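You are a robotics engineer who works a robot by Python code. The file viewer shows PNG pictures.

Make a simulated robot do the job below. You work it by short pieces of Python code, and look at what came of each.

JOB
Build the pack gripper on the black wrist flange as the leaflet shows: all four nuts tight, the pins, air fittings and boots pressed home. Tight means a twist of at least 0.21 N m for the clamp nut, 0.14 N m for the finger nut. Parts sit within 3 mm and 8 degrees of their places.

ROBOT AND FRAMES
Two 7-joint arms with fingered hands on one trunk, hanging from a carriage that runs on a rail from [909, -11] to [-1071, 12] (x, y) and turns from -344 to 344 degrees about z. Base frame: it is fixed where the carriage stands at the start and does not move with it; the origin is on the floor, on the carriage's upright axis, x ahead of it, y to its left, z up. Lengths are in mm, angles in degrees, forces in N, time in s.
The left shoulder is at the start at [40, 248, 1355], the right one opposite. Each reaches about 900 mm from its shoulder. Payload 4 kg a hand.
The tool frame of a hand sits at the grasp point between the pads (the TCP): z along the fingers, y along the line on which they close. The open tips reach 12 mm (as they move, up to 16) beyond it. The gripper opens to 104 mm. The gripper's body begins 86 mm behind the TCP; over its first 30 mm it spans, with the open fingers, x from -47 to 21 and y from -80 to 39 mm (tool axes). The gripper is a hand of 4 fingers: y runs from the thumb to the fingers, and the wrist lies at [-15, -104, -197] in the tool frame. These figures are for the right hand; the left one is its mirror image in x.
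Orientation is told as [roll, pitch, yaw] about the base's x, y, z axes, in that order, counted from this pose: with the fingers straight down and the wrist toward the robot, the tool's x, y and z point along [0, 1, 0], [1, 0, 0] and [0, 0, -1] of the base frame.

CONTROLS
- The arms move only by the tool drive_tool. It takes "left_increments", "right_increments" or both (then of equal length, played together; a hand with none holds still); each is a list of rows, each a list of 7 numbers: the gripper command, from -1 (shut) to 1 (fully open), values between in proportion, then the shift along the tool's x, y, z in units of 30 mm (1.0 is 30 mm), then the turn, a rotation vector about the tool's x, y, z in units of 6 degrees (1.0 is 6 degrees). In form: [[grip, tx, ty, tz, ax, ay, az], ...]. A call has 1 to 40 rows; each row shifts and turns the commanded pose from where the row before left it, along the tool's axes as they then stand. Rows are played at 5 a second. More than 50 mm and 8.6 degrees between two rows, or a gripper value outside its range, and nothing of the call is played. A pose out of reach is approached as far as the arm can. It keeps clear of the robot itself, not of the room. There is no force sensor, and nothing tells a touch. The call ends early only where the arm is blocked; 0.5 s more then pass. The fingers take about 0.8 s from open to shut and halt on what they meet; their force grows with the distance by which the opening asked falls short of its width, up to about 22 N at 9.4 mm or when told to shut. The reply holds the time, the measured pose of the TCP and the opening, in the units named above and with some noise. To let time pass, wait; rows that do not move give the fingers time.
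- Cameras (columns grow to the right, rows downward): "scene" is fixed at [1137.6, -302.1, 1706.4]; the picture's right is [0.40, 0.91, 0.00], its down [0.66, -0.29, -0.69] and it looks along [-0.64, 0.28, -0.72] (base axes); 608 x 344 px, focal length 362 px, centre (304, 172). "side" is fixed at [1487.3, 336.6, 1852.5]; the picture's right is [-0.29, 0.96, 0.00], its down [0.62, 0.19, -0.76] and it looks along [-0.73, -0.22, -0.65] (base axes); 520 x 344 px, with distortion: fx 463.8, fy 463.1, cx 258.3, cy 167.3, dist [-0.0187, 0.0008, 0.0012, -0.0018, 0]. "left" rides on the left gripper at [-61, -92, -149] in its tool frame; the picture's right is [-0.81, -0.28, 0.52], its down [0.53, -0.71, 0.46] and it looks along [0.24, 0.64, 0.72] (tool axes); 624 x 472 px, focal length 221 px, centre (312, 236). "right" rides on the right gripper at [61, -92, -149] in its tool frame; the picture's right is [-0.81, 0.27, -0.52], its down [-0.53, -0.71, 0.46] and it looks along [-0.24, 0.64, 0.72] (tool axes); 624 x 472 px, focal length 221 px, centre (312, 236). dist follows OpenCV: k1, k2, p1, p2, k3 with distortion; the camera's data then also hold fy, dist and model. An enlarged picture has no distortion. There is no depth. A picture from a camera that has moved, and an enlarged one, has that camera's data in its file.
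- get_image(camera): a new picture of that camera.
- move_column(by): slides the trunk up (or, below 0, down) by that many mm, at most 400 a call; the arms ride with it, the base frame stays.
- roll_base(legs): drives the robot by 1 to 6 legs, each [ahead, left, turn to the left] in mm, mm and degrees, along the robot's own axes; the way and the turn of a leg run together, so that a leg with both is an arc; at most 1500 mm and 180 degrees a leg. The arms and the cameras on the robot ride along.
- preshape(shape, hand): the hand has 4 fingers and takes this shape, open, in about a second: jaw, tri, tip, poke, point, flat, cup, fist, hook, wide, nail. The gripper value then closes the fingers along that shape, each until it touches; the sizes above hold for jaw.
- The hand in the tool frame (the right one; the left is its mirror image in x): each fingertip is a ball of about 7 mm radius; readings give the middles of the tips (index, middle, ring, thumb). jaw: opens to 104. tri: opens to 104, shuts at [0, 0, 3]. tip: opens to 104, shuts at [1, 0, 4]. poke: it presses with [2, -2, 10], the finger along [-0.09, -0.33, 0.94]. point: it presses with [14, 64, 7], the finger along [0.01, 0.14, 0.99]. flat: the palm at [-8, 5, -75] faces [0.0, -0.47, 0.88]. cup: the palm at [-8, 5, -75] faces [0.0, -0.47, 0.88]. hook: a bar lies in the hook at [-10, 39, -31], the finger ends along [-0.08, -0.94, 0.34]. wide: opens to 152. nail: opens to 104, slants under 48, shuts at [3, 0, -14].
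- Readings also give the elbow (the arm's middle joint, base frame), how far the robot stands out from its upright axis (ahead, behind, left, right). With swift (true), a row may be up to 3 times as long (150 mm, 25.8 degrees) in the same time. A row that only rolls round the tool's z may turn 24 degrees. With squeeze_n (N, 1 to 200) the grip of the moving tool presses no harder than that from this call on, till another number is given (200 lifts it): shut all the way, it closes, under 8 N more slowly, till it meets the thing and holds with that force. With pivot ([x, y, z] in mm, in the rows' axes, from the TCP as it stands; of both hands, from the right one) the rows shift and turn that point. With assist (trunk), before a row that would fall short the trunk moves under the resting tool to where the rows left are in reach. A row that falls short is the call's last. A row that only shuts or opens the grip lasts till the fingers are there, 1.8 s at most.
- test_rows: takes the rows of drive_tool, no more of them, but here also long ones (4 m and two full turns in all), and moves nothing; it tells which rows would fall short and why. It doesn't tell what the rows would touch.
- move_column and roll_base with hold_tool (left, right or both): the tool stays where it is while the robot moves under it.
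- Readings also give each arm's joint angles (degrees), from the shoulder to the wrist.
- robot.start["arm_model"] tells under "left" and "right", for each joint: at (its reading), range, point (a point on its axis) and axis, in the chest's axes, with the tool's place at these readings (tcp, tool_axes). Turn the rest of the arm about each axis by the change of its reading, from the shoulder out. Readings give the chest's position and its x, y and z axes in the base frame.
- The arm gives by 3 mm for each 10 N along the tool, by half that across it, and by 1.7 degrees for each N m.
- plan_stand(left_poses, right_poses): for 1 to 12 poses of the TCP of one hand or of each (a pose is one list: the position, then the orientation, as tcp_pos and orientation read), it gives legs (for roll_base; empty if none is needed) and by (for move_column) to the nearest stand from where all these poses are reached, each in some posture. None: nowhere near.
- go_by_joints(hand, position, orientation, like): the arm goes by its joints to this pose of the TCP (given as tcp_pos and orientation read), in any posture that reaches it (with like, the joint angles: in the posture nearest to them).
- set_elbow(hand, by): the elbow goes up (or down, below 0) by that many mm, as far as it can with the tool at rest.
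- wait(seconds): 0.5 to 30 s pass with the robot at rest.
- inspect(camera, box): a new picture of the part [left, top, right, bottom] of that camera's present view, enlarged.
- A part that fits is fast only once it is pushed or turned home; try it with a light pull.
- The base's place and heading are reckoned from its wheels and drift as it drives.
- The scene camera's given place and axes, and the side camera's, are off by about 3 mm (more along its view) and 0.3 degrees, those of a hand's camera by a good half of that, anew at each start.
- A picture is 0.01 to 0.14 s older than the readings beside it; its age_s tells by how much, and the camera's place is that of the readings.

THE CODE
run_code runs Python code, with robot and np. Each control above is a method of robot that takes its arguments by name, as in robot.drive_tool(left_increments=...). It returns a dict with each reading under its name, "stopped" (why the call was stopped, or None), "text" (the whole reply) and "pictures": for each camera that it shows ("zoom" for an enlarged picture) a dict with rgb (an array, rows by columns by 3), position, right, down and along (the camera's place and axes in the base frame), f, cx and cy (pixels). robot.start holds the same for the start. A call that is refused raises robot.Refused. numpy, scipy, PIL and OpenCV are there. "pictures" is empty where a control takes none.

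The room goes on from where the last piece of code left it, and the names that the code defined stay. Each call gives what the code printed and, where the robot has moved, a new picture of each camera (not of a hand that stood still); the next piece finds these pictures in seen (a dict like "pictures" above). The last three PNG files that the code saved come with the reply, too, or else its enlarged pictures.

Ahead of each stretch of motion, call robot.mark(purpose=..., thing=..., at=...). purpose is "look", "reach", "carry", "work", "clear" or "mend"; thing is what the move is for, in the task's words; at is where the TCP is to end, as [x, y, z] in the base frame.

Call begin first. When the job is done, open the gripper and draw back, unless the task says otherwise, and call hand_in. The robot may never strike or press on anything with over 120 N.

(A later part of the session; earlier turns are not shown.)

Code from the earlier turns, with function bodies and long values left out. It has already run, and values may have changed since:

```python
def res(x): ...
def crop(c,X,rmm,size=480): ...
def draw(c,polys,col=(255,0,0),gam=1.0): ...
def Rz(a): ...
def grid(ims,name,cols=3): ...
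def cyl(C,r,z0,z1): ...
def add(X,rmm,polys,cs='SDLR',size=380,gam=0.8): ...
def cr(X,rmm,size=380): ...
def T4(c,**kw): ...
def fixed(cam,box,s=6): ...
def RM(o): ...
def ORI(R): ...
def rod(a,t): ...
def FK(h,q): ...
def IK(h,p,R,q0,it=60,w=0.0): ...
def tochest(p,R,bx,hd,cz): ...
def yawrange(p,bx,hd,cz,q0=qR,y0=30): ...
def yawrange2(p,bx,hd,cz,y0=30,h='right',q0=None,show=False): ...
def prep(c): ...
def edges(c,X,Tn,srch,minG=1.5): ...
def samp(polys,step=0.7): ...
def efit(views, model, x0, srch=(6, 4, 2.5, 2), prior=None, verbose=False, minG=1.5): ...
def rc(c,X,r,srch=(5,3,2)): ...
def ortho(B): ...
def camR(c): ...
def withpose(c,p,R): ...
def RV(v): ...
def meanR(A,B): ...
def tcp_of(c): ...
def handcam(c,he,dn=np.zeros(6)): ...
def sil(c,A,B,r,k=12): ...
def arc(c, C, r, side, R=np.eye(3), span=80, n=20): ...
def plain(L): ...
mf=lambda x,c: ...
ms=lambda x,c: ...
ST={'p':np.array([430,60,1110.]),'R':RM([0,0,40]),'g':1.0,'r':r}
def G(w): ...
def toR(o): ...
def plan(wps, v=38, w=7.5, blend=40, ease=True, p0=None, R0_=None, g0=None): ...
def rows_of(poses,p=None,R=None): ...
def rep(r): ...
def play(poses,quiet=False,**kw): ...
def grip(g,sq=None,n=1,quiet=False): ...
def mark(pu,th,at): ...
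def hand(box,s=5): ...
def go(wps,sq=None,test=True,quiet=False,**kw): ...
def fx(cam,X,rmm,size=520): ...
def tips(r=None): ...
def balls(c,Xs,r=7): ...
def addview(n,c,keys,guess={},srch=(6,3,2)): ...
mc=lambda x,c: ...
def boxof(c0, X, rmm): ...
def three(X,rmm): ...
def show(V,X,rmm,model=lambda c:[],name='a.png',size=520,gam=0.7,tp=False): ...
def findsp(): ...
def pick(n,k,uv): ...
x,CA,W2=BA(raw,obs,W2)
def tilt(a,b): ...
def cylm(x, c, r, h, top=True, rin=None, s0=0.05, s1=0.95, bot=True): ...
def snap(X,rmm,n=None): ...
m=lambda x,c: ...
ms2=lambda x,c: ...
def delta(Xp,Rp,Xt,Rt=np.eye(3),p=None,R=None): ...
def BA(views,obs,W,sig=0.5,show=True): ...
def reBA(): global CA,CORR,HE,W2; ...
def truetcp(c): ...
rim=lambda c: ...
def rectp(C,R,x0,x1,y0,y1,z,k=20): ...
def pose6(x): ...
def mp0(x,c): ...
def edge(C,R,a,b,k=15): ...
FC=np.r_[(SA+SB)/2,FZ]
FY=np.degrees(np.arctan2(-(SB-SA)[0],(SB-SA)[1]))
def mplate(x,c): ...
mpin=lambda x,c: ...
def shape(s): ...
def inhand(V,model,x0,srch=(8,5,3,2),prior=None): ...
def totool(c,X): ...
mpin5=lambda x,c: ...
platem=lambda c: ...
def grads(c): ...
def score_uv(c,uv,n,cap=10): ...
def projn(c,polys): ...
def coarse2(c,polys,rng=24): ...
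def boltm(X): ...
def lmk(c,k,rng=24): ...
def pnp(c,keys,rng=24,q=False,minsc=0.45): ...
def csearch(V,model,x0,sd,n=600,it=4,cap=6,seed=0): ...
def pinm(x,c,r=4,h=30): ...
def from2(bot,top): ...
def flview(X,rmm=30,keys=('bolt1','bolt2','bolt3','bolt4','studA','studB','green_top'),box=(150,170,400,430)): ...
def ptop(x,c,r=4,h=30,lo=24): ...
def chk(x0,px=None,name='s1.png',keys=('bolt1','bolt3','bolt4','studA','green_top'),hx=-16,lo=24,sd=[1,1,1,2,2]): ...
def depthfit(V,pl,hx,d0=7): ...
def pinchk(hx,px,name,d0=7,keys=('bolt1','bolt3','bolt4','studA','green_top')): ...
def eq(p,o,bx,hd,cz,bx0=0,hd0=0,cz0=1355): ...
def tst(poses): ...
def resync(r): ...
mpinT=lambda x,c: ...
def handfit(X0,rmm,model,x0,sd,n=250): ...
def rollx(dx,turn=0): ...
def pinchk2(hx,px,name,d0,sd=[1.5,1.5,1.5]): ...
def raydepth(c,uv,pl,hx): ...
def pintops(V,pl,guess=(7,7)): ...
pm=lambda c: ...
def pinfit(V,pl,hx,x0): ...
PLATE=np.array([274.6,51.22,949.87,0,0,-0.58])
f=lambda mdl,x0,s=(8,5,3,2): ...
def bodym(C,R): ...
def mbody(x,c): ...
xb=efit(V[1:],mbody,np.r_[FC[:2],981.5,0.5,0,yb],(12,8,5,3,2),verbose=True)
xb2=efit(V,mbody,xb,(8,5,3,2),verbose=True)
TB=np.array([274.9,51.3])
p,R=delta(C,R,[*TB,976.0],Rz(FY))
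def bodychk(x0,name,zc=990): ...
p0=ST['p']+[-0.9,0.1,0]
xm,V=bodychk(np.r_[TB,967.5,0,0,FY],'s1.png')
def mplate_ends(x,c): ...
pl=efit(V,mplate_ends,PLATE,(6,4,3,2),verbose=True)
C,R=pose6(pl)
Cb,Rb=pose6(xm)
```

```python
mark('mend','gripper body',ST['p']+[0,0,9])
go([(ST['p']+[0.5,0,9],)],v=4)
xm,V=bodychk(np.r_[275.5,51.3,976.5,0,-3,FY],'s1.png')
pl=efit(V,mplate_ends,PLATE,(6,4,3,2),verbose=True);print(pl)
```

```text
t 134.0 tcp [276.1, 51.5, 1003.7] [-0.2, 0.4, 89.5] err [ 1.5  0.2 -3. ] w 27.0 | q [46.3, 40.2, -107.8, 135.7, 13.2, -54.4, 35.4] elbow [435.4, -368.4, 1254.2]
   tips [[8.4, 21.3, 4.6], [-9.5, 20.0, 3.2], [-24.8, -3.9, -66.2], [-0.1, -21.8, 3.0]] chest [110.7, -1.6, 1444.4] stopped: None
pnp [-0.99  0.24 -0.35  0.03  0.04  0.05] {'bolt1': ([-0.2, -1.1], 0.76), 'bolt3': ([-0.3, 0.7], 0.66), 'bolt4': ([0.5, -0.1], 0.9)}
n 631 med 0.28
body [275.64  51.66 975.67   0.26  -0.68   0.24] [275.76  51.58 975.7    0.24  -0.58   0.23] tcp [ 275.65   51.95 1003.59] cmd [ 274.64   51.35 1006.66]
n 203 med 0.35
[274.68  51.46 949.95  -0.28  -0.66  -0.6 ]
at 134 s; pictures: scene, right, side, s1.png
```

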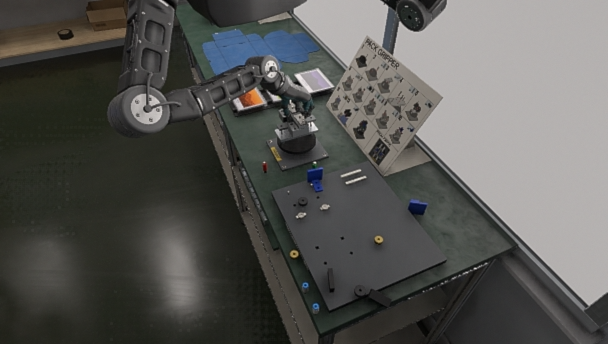

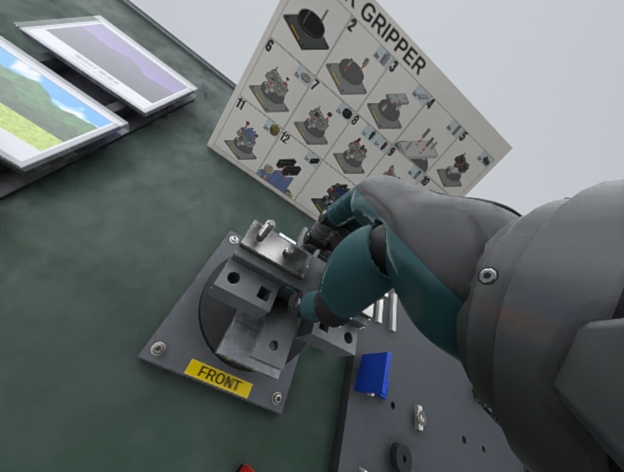

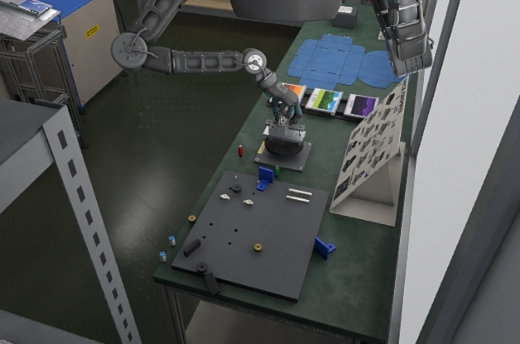

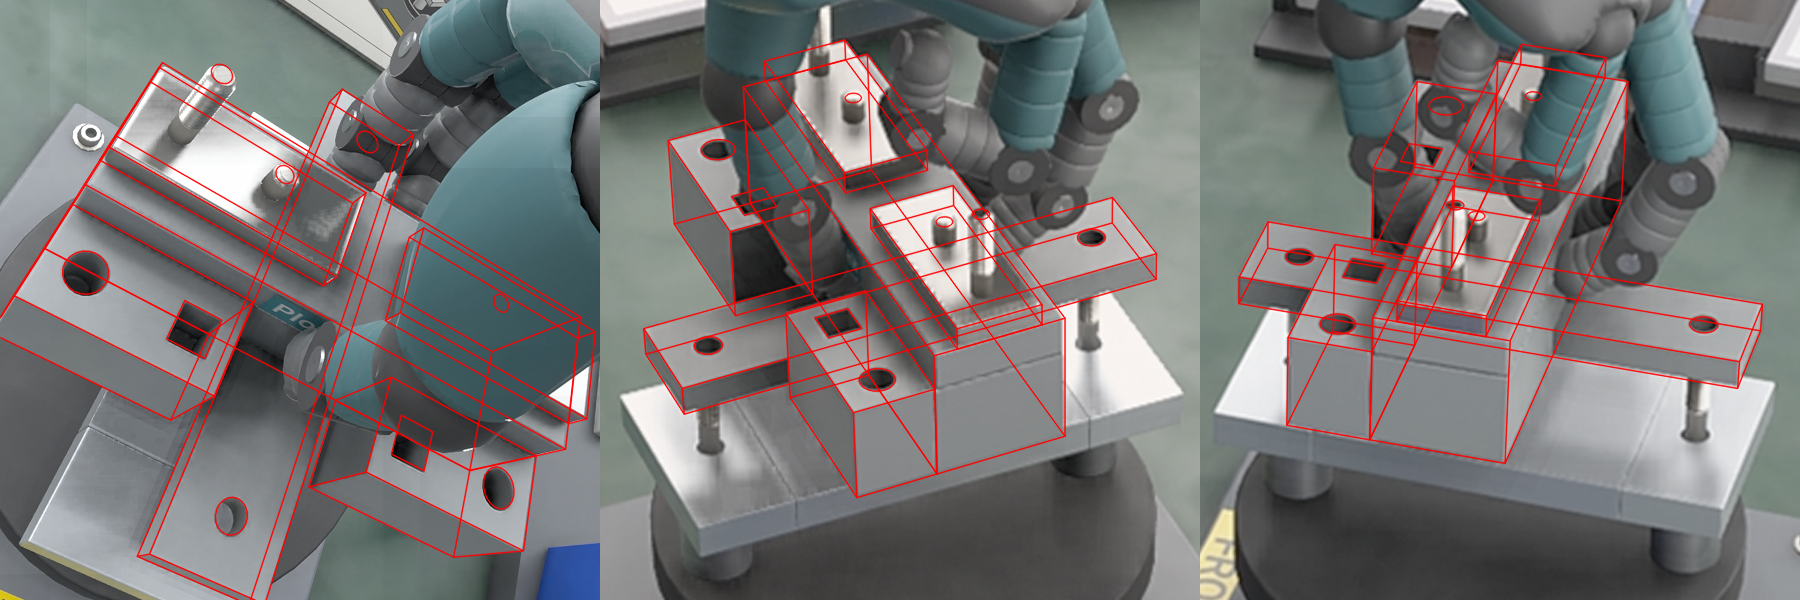

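```python
mark('carry','gripper body',[FC[0],FC[1],978])
C,R=pose6(xm)
p,R2_=delta(C,R,[276.3,51.3,975.3],RV([0,11,0])@Rz(FY))
go([(p,R2_)],v=3,w=3)
xm,V=bodychk(np.r_[276.3,51.3,975.3,0,11,FY],'s2.png')
pl=efit(V,mplate_ends,PLATE,(6,4,3,2),verbose=True);print(pl)
def rel(pl,xm):
    C,R=pose6(pl);Cb,Rb=pose6(xm)
    for nm,tp,hx in(('A',[-16+0.44,-0.65,23],-16),('B',[16+1.65,0,23],16)): print(nm,Rb.T@(C+R@tp-Cb)-[hx,0,0],end=' ')
    for nm,S_,hy in(('sA',W2['studA'],-52),('sB',W2['studB'],52)): print(nm,Rb.T@(S_-Cb)-[0,hy,0],end=' ')
    print()
rel(pl,xm)
```

```text
t 135.6 tcp [284.3, 52.1, 1003.1] [11.1, 1.0, 88.8] err [ 2.8  0.9 -2.8] w 27.0 | q [51.7, 42.1, -107.2, 131.9, 31.1, -44.0, 32.1] elbow [452.1, -371.9, 1275.5]
   tips [[8.4, 21.3, 4.6], [-9.5, 20.0, 3.2], [-24.8, -3.9, -66.2], [-0.3, -21.8, 2.7]] chest [110.6, -1.5, 1444.2] stopped: None
pnp [-0.51 -0.06 -0.77  0.01  0.02  0.05] {'bolt1': ([-0.3, -0.4], 0.78), 'bolt3': ([0.1, 0.5], 0.69)}
n 612 med 0.25
body [277.94  51.38 975.52  -0.32  10.43   0.19] [277.86  51.32 975.4   -0.37  10.48   0.24] tcp [ 282.96   51.97 1002.63] cmd [ 281.51   51.17 1005.86]
n 180 med 0.33
[274.28  51.43 949.76  -0.28  -0.06  -0.34]
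A [-2.39 -0.26 -6.16] B [-1.74  0.05 -0.1 ] sA [-3.99  0.02 -1.9 ] sB [-2.52  0.23 -1.79]
at 136 s; pictures: scene, right, side, s2.png
```

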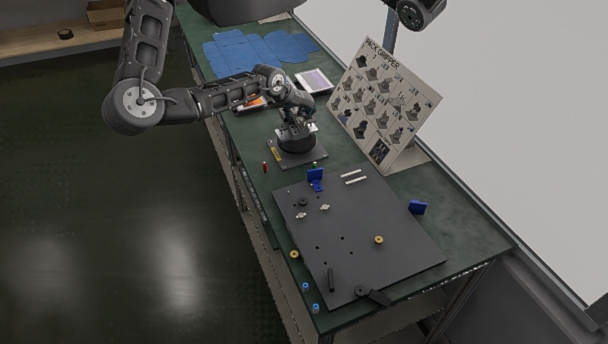

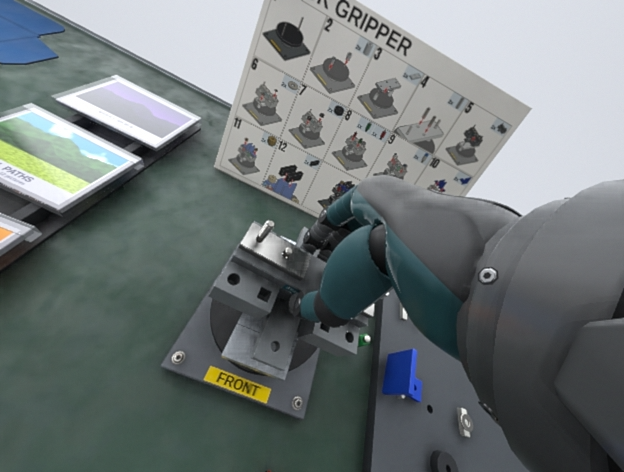

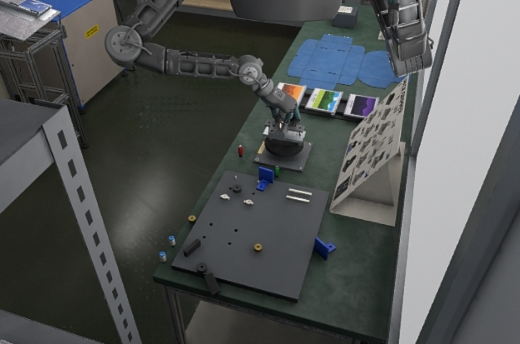

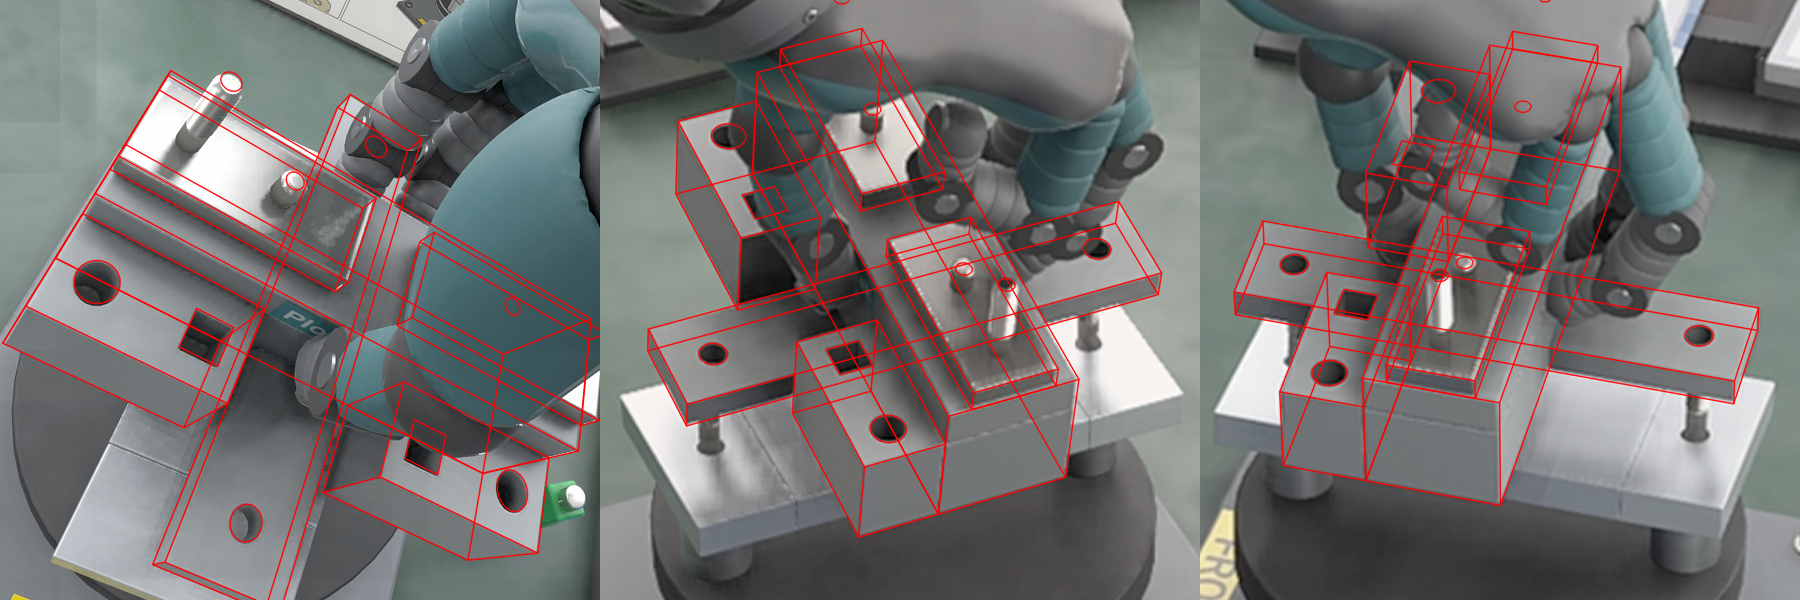

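```python
C,R=pose6(xm)
p1,R1_=delta(C,R,[276.1,51.35,974.7],RV([0,10.5,0])@Rz(FY))
go([(p1,R1_),(p1+[-1.5,0,-0.8],R1_)],v=1.2,w=2,blend=0)
xm,V=bodychk(np.r_[274.8,51.3,974,0,10.5,FY],'s1.png')
pl=efit(V,mplate_ends,pl,(6,4,3,2),verbose=True);print(pl);rel(pl,xm)
```

```text
t 136.9 tcp [279.0, 52.1, 1002.2] [11.5, 0.7, 88.3] err [ 0.8  1.1 -2.1] w 27.0 | q [50.8, 42.3, -107.1, 132.1, 30.0, -43.9, 32.8] elbow [446.3, -377.5, 1273.0]
   tips [[8.4, 21.3, 4.6], [-9.5, 20.0, 3.2], [-24.8, -3.9, -66.2], [0.1, -22.5, 2.9]] chest [110.8, -1.5, 1444.2] stopped: None
pnp [-0.28 -0.77 -0.47 -0.01  0.01  0.05] {'bolt1': ([-0.2, -0.3], 0.77), 'bolt3': ([0.0, 0.5], 0.71)}
n 612 med 0.24
body [275.04  51.4  974.56   0.01   8.58  -0.68] [274.86  51.38 974.47   0.02   8.76  -0.74] tcp [ 279.41   51.8  1001.59] cmd [ 278.23   51.02 1004.29]
n 193 med 0.31
[274.44  51.48 949.86  -0.03  -0.17  -0.71]
A [ 0.3  -0.55 -4.11] B [1.12 0.1  0.99] sA [-0.45 -0.05 -0.08] sB [-0.63  0.17 -0.64]
at 137 s; pictures: scene, right, side, s1.png
```

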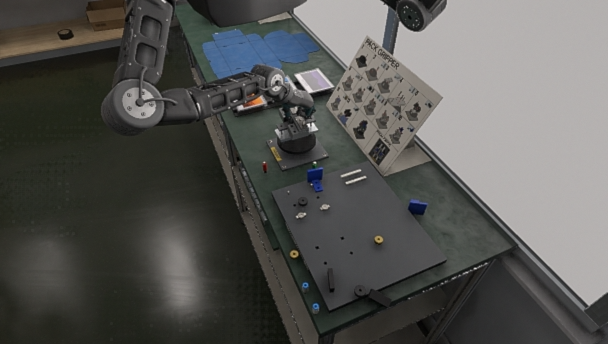

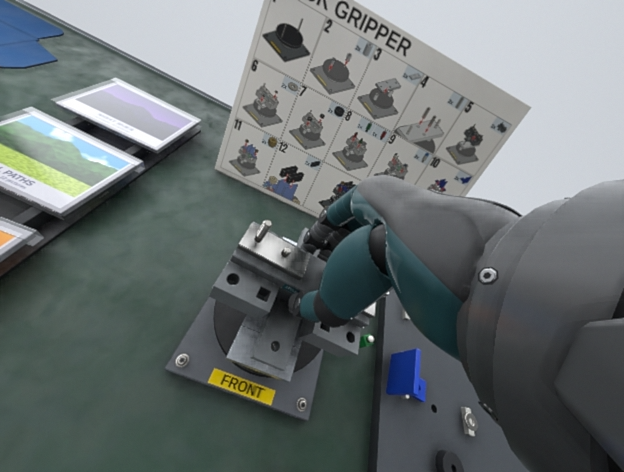

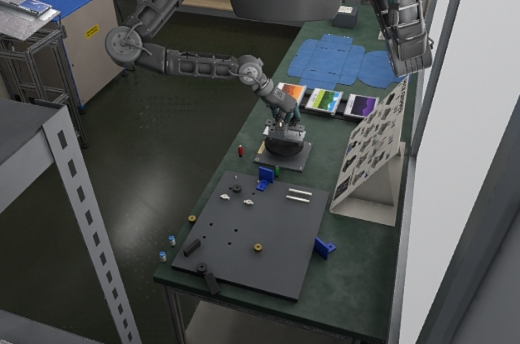

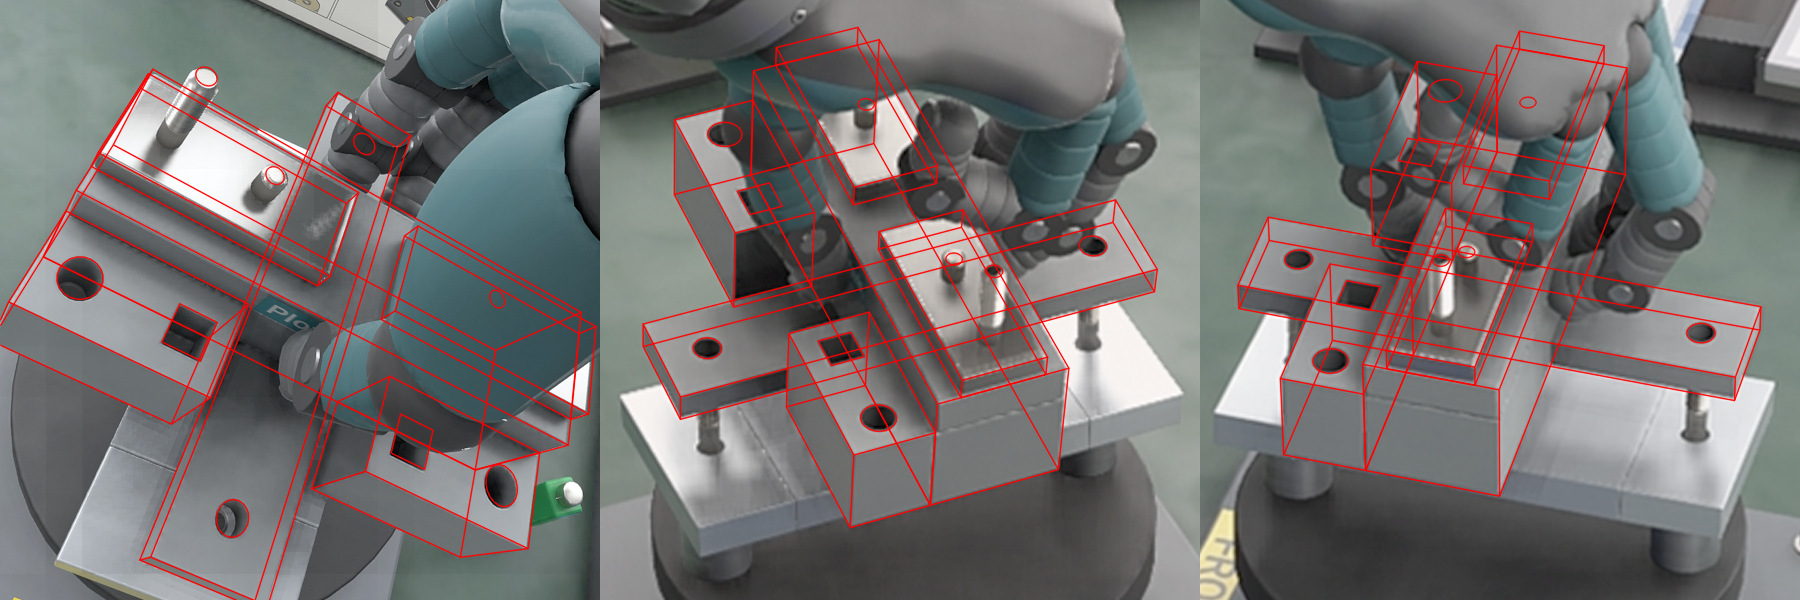

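```python
C,R=pose6(xm)
p1,R1_=delta(C,np.eye(3),C+[1.0,0,0.1],RV([0,2,0]))
go([(p1,R1_)],v=1.2,w=2,blend=0)
xm,V=bodychk(np.r_[275.8,51.3,974.3,0,12,FY],'s2.png')
pl=efit(V,mplate_ends,pl,(6,4,3,2),verbose=True);print(pl);rel(pl,xm)
```

```text
t 137.8 tcp [280.0, 51.2, 1002.3] [13.4, 0.8, 87.9] err [-0.3  0.2 -2. ] w 27.3 | q [51.4, 42.7, -107.1, 131.4, 32.8, -42.2, 32.2] elbow [446.8, -375.7, 1275.3]
   tips [[7.9, 21.3, 4.0], [-9.5, 20.0, 3.2], [-24.8, -3.9, -66.2], [0.7, -22.4, 3.0]] chest [110.8, -1.4, 1444.2] stopped: None
pnp [ 0.15  0.41 -0.87  0.03 -0.01  0.07] {'bolt1': ([-0.3, -0.5], 0.78), 'bolt3': ([0.3, 0.5], 0.71)}
n 592 med 0.22
body [275.54  51.19 974.62   0.2    9.52  -3.62] [275.65  51.2  974.61   0.18   9.46  -3.62] tcp [ 280.68   51.52 1001.52] cmd [ 280.27   51.02 1004.26]
n 195 med 0.35
[274.69  51.28 949.94  -0.13   0.85  -0.53]
A [ 0.39 -1.37 -4.08] B [1.14 1.05 0.91] sA [ 1.55  0.14 -0.14] sB [-3.88  0.22 -1.01]
at 138 s; pictures: scene, side, s2.png
```

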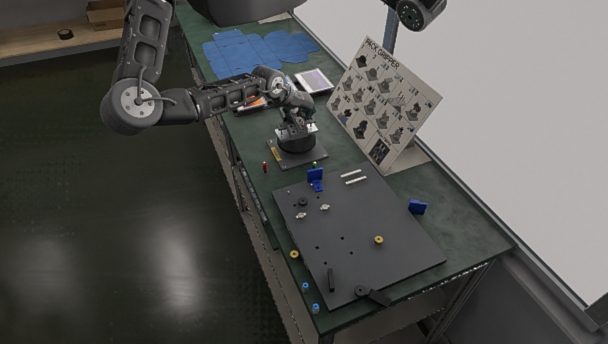

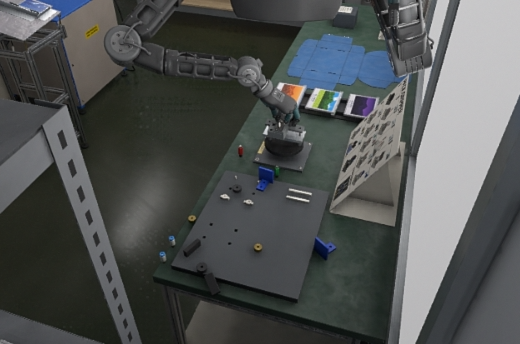

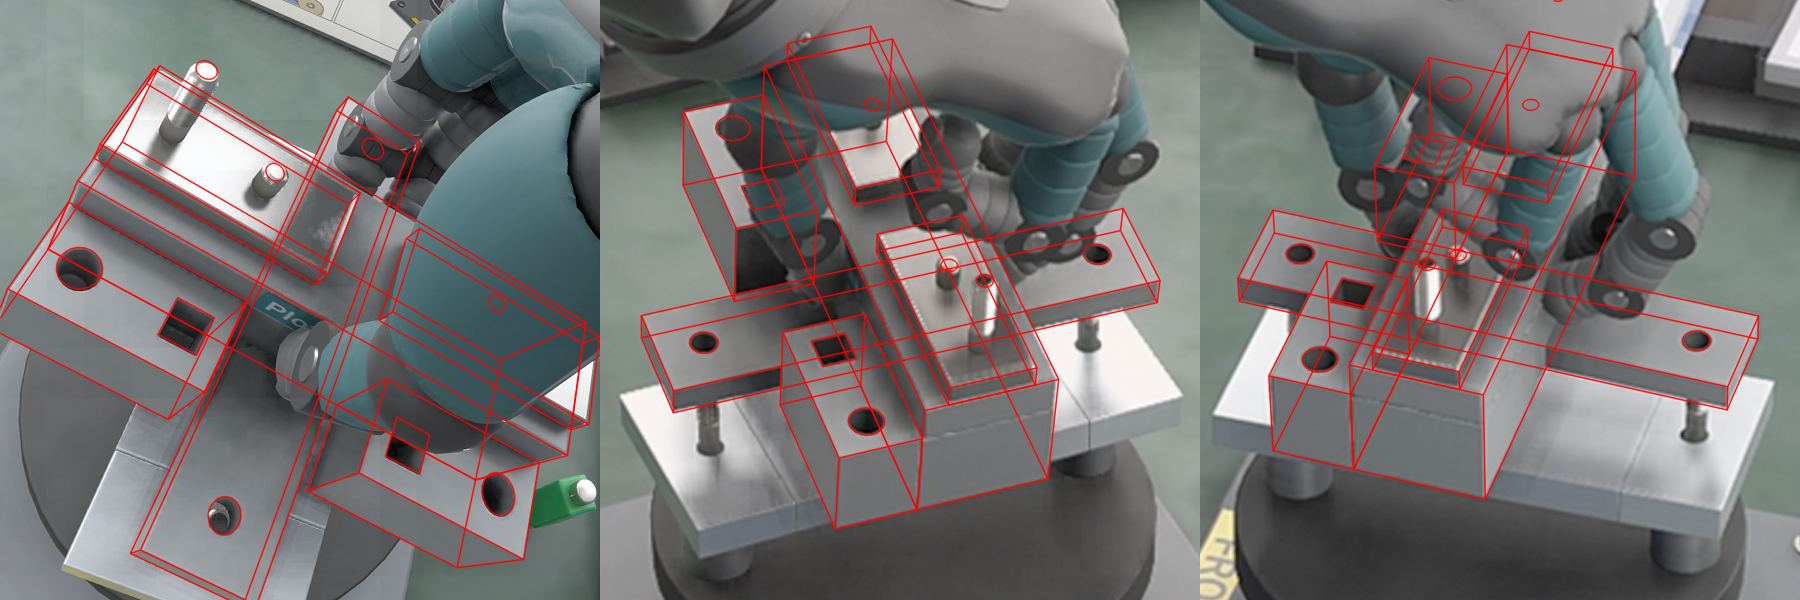

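```python
mark('mend','gripper body',ST['p']+[0,0,3])
C,R=pose6(xm)
p1,R1_=delta(C,np.eye(3),C+[0.6,0,2.6],Rz(2.0))
go([(ST['p']+[0,0,2.2],),(p1,R1_)],v=1.5,w=2,blend=0)
xm,V=bodychk(np.r_[276.2,51.3,977,0,11.5,-1],'s1.png')
pl=efit(V,mplate_ends,pl,(6,4,3,2),verbose=True);print(pl);rel(pl,xm)
```

```text
t 139.1 tcp [281.3, 51.1, 1003.1] [13.3, 0.8, 89.9] err [ 0.4 -0.1 -3.8] w 26.8 | q [53.2, 42.1, -107.8, 130.9, 35.7, -41.6, 29.6] elbow [455.5, -370.4, 1280.6]
   tips [[7.9, 21.3, 4.0], [-9.5, 20.0, 3.2], [-24.8, -3.9, -66.2], [-0.2, -22.2, 3.3]] chest [110.6, -1.5, 1444.1] stopped: None
pnp [ 0.01 -0.3  -0.54 -0.   -0.    0.1 ] {'bolt1': ([-0.1, -0.5], 0.74), 'bolt3': ([0.1, 0.7], 0.66)}
n 615 med 0.24
body [275.42  51.35 975.36  -0.28  11.91  -0.57] [275.76  51.33 975.53  -0.28  11.91  -0.49] tcp [ 281.48   51.87 1002.64] cmd [ 280.87   51.18 1006.86]
n 206 med 0.34
[274.47  51.26 949.87   0.08  -0.34  -0.75]
A [ 0.09 -0.68 -6.08] B [ 0.55 -0.18  0.97] sA [-1.02 -0.   -1.45] sB [-0.89  0.22 -1.42]
at 139 s; pictures: scene, side, s1.png
```

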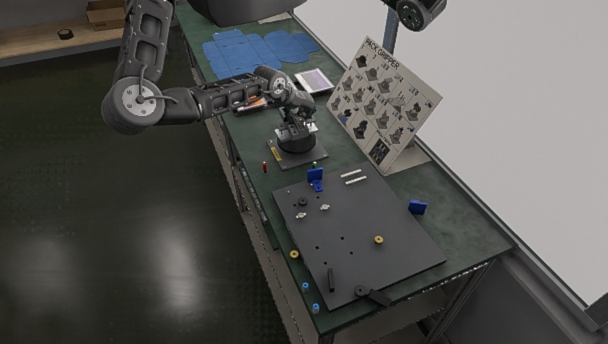

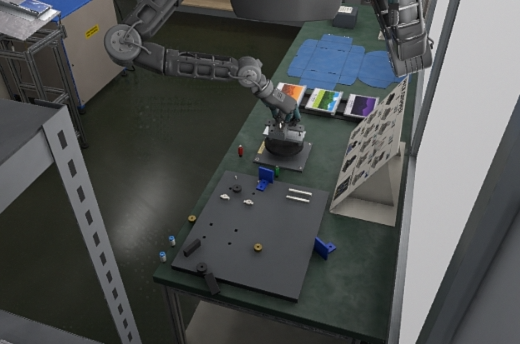

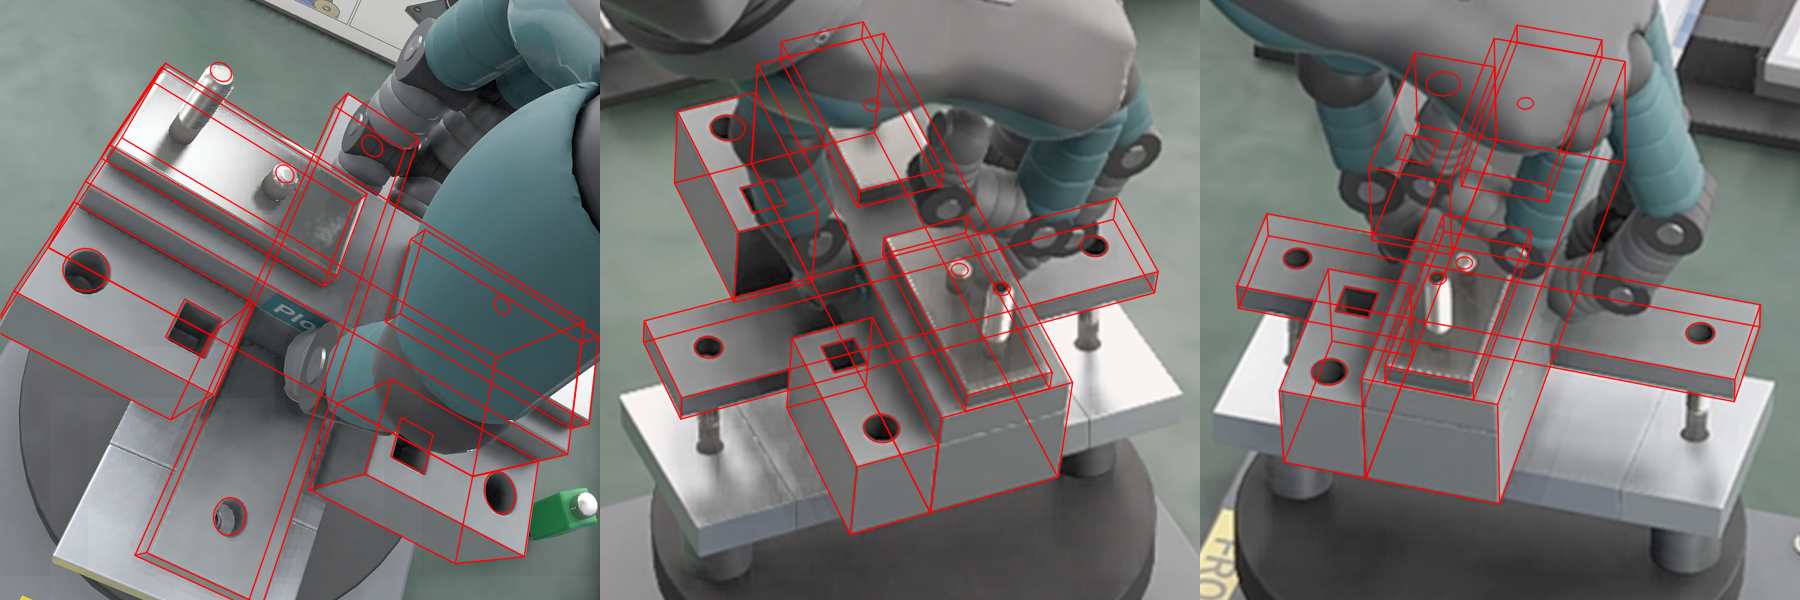

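```python
mark('carry','gripper body',[FC[0],FC[1],978])
go([(ST['p']+[0.5,0,-0.5],),(ST['p']+[0.5,0,-2.6],)],v=1.2,w=2,blend=0)
xm,V=bodychk(np.r_[275.8,51.3,974.2,0,11.5,-0.6],'s2.png')
pl=efit(V,mplate_ends,pl,(6,4,3,2),verbose=True);print(pl);rel(pl,xm)
```

```text
t 140.1 tcp [282.5, 51.8, 1002.9] [13.4, 0.7, 89.9] err [ 1.1  0.6 -1.4] w 27.2 | q [53.1, 42.1, -107.8, 130.8, 35.7, -41.4, 29.5] elbow [455.5, -370.4, 1280.6]
   tips [[7.9, 21.3, 4.0], [-9.5, 20.0, 3.2], [-24.8, -3.9, -66.2], [-0.2, -22.2, 3.3]] chest [110.7, -1.5, 1444.2] stopped: None
pnp [-0.41 -0.36 -0.57 -0.    0.01  0.06] {'bolt1': ([-0.2, -0.4], 0.73), 'bolt3': ([0.0, 0.5], 0.69)}
n 619 med 0.25
body [276.99  51.72 974.97  -0.22  11.01  -0.62] [276.98  51.55 974.95  -0.37  11.01  -0.41] tcp [ 282.35   52.1  1001.91] cmd [ 281.37   51.18 1004.26]
n 193 med 0.32
[274.77  51.23 949.85  -0.2    1.    -0.41]
A [-0.7  -1.   -5.12] B [ 0.01 -0.31  0.65] sA [-2.5  -0.31 -1.23] sB [-2.37 -0.08 -1.18]
at 140 s; pictures: scene, side, s2.png
```

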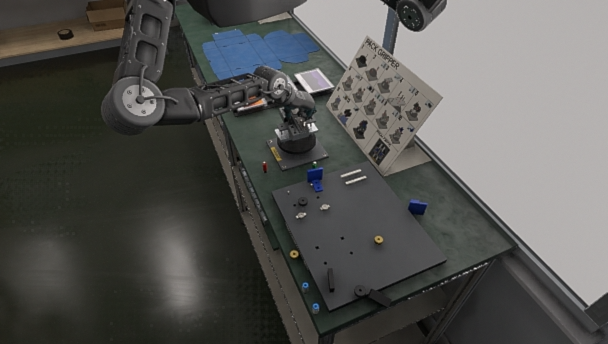

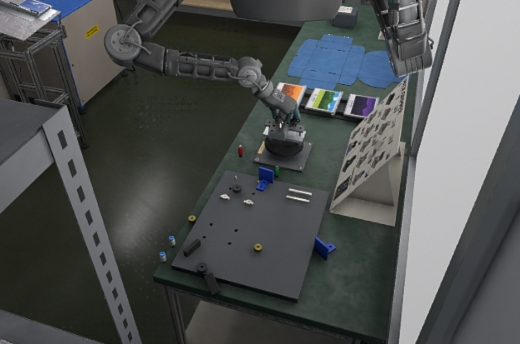

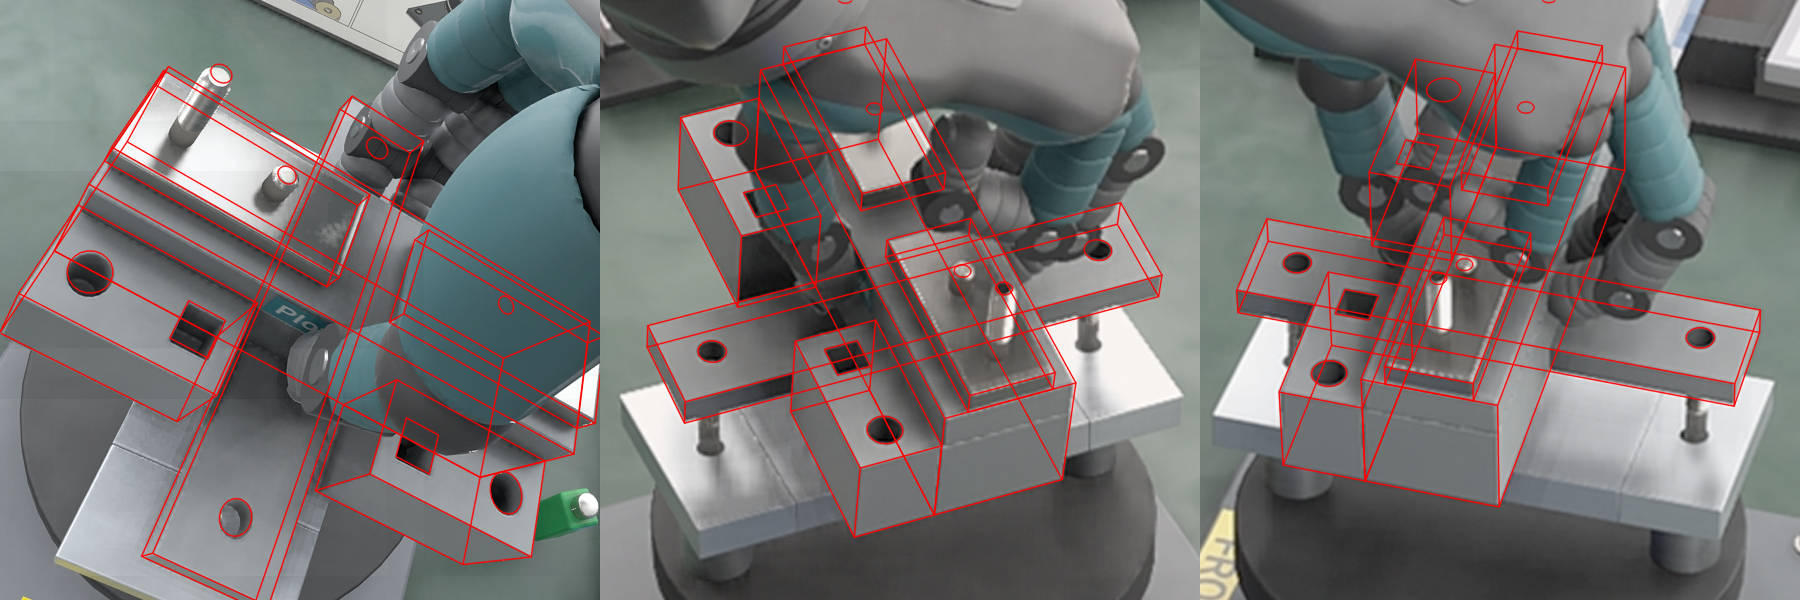

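```python
import inspect as _i
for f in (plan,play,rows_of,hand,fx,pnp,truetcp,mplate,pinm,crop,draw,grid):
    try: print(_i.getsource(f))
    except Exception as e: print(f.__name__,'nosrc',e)
xm,V=bodychk(xm,'s1.png'); rel(pl,xm)
show(V,np.array([FC[0],FC[1],965]),45,name='s2.png',size=700)
```

```text
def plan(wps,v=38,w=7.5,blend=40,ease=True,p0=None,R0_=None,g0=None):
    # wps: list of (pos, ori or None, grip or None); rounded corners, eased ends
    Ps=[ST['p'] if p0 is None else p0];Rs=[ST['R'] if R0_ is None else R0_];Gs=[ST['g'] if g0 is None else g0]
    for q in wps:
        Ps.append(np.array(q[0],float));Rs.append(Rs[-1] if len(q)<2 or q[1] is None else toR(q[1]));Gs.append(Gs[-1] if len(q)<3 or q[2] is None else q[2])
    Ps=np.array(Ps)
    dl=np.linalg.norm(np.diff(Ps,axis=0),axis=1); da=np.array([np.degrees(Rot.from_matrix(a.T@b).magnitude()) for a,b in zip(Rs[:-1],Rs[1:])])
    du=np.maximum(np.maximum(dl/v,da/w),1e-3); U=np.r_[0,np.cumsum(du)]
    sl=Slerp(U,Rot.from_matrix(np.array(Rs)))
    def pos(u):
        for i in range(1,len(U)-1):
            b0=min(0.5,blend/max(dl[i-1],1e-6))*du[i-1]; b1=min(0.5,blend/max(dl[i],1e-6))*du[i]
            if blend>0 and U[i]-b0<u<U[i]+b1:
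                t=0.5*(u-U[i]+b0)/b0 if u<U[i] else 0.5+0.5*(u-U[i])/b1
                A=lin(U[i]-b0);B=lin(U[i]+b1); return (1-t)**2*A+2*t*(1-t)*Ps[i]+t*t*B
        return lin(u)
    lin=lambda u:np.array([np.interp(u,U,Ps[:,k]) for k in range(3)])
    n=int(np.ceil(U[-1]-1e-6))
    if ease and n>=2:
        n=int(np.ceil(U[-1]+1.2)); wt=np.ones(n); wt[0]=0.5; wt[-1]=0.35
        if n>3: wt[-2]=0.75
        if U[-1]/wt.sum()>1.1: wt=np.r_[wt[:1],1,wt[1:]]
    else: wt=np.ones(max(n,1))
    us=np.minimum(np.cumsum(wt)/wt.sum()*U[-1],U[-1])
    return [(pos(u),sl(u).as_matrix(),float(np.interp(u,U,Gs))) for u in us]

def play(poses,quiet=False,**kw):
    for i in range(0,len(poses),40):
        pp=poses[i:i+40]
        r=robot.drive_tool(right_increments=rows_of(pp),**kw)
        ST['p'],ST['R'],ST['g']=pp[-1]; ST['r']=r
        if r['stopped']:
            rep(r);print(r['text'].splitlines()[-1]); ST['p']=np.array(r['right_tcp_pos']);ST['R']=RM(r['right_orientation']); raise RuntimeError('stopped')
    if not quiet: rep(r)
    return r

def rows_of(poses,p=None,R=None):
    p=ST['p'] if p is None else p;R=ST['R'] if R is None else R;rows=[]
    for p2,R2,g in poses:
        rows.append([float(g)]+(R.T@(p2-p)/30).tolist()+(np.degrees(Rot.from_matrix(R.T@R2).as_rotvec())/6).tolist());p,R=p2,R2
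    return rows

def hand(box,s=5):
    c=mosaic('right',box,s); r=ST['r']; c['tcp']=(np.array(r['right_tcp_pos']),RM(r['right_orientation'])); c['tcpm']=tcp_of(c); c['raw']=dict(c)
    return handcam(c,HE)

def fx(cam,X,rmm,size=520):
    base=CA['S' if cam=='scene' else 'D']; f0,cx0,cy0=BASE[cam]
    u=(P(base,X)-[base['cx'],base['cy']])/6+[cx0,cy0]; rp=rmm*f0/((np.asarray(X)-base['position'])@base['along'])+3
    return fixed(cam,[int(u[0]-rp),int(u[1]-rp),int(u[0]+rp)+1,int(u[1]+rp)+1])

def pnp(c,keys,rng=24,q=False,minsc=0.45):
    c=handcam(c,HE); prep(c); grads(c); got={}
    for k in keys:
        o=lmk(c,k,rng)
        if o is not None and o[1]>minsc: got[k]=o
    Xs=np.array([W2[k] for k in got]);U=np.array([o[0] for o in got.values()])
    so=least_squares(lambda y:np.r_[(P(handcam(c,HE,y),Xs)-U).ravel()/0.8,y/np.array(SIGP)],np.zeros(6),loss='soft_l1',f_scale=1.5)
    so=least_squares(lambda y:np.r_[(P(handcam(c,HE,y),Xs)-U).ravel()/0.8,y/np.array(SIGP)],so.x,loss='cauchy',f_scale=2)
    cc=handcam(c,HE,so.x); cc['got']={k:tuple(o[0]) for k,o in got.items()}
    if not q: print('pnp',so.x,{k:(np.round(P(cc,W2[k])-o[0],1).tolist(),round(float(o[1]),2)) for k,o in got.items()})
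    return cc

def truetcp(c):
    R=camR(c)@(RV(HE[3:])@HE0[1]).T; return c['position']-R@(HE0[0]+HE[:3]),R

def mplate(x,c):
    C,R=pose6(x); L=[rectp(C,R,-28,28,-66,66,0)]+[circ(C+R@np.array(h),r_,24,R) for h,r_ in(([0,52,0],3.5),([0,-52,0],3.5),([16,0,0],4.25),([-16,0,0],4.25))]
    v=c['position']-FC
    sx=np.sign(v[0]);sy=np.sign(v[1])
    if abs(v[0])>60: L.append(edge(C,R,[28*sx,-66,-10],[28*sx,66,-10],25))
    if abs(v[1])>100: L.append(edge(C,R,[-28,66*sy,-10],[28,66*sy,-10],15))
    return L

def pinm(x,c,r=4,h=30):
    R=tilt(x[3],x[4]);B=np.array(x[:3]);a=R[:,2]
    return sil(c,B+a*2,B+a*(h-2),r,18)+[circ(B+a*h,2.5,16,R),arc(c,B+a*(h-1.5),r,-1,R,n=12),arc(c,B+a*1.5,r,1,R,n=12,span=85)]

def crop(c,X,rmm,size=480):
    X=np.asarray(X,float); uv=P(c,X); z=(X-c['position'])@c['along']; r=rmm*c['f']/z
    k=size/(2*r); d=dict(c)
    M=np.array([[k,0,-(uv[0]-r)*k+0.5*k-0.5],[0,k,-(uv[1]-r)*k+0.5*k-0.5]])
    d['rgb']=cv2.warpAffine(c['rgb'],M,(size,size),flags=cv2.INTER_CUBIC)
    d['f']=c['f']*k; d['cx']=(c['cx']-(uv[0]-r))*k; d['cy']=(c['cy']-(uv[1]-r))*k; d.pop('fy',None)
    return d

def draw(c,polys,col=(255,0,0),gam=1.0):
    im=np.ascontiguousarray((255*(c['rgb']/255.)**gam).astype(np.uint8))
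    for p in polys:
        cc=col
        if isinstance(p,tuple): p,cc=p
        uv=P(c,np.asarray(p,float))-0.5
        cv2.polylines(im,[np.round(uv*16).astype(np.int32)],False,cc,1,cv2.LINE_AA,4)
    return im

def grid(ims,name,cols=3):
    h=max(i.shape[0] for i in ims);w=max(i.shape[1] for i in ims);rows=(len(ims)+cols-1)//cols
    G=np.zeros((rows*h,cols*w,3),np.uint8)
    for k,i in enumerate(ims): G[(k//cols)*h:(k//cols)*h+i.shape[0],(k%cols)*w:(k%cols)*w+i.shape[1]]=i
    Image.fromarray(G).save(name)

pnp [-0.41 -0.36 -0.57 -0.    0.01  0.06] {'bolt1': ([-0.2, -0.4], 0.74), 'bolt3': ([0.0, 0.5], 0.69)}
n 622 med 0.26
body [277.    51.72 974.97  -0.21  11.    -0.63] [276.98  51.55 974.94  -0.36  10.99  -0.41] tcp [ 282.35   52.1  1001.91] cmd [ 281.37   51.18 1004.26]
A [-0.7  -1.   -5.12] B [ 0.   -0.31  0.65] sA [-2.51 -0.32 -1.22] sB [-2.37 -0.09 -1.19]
at 140 s; pictures: s1.png
```

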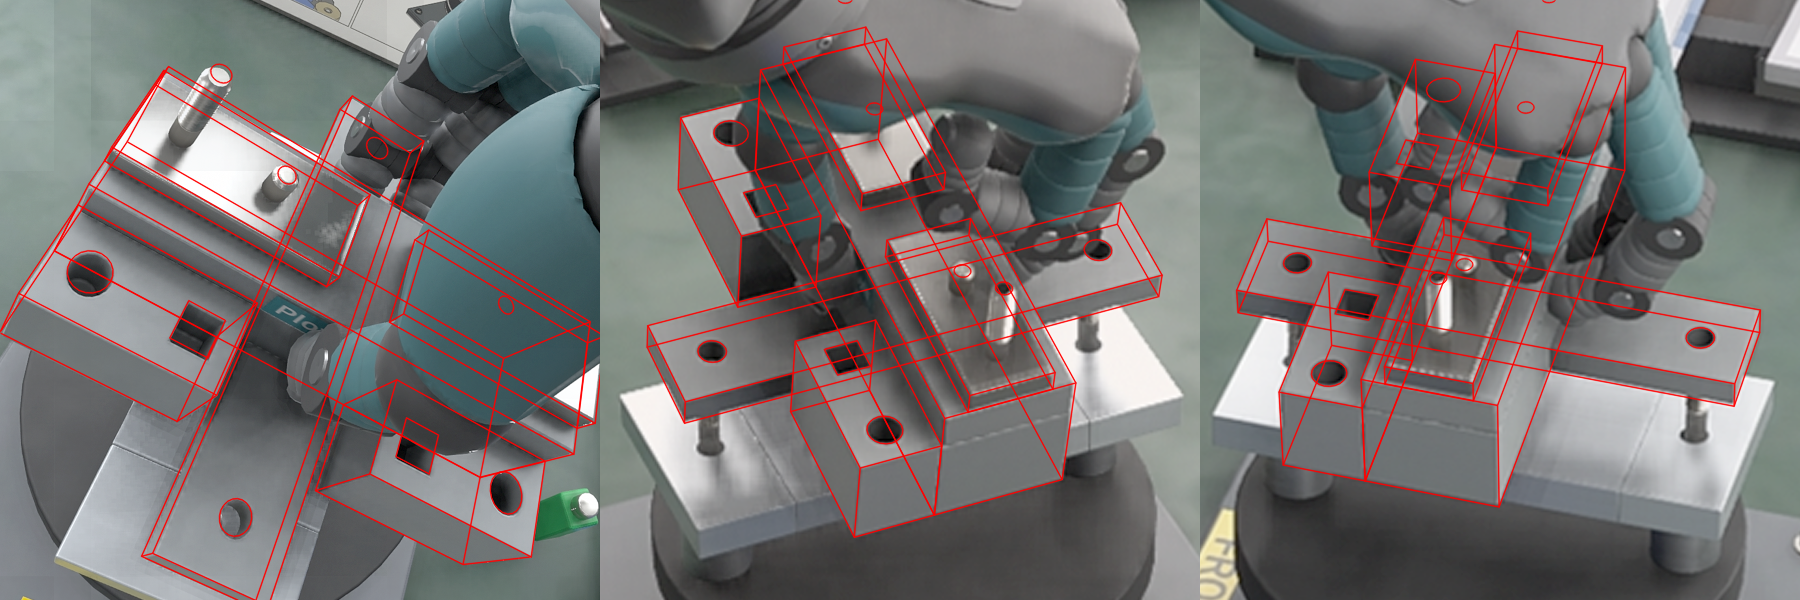

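View s2.png

```text
The path s2.png is not an absolute path, it should start with `/`. Maybe you meant /s2.png?
```

```python
import os,glob
print(os.getcwd()); print(sorted([(round(os.path.getmtime(f)),f) for f in glob.glob('*.png')]))
show(V,np.array([FC[0],FC[1],965]),45,name='t1.png',size=660)
```

```text
/workdir/runs/start0
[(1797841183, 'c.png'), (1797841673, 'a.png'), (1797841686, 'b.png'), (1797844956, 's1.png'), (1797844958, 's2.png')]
at 140 s; pictures: t1.png
```

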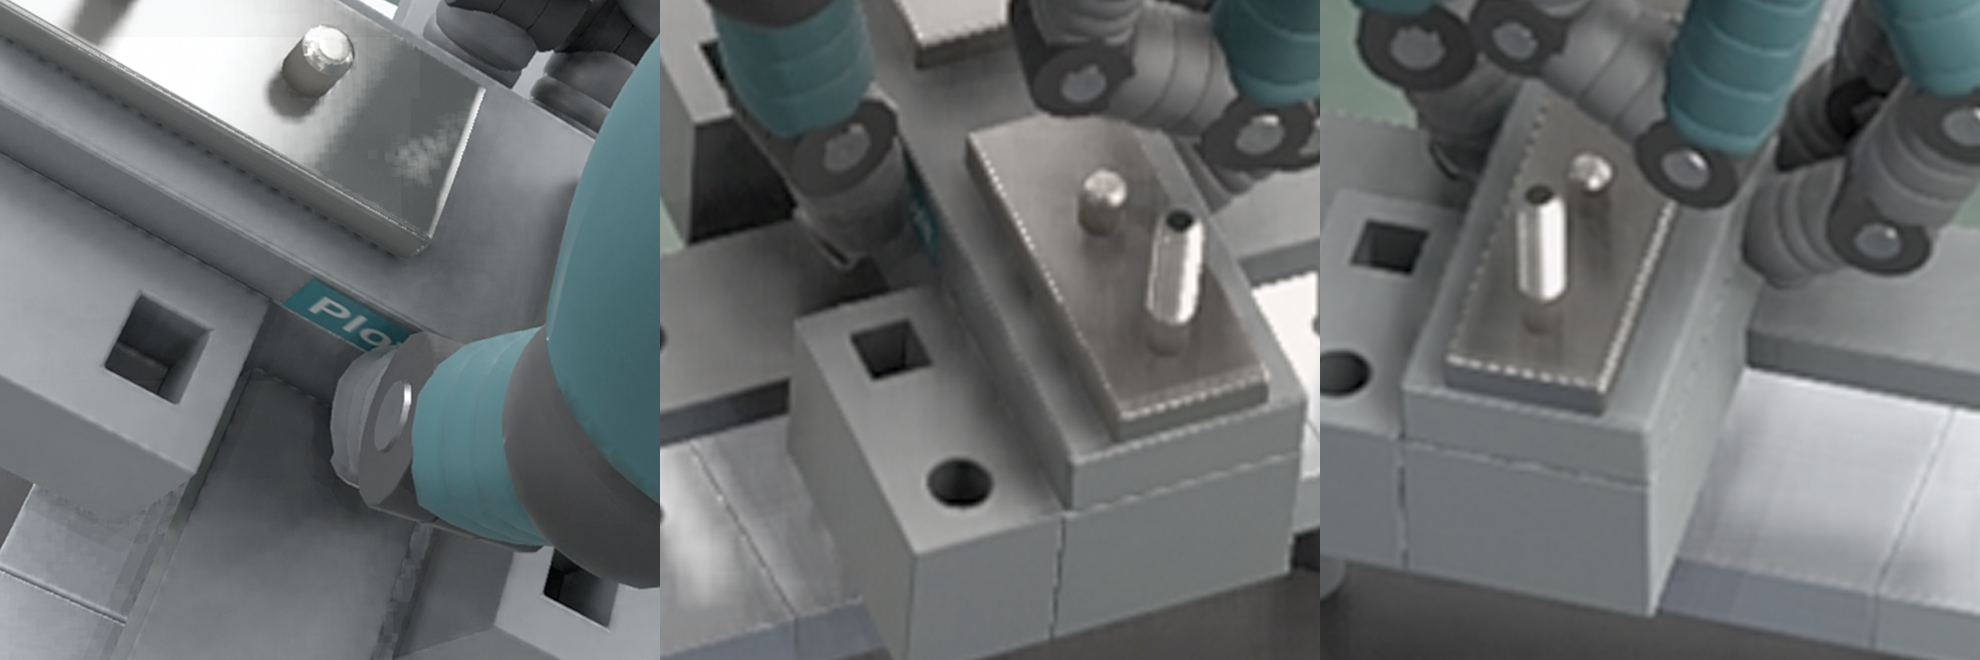

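```python
mark('mend','gripper body',ST['p']+[0,0,62])
r=robot.move_column(by=62); print(r['right_tcp_pos'],r['right_orientation'],r['chest position'])
ST['r']=r; ST['p']=ST['p']+[0,0,62]
V=flview(np.array([FC[0],FC[1],965]),75,keys=('bolt1','bolt2','bolt3','bolt4','studA','studB'),box=(130,170,420,440))
show(V,np.array([FC[0],FC[1],965]),45,name='t2.png',size=660)
```

```text
[282.3, 52.5, 1063.1] [13.4, 0.8, 89.9] [110.7, 0.4, 1506.9]
pnp [ 0.01  7.33 -0.16 -2.55  0.06  0.23] {'bolt1': ([-7.2, -0.8], 0.79), 'bolt3': ([-0.3, 0.8], 0.78), 'studA': ([4.7, -0.0], 0.55)}
at 141 s; pictures: scene, right, left, side, t2.png
```

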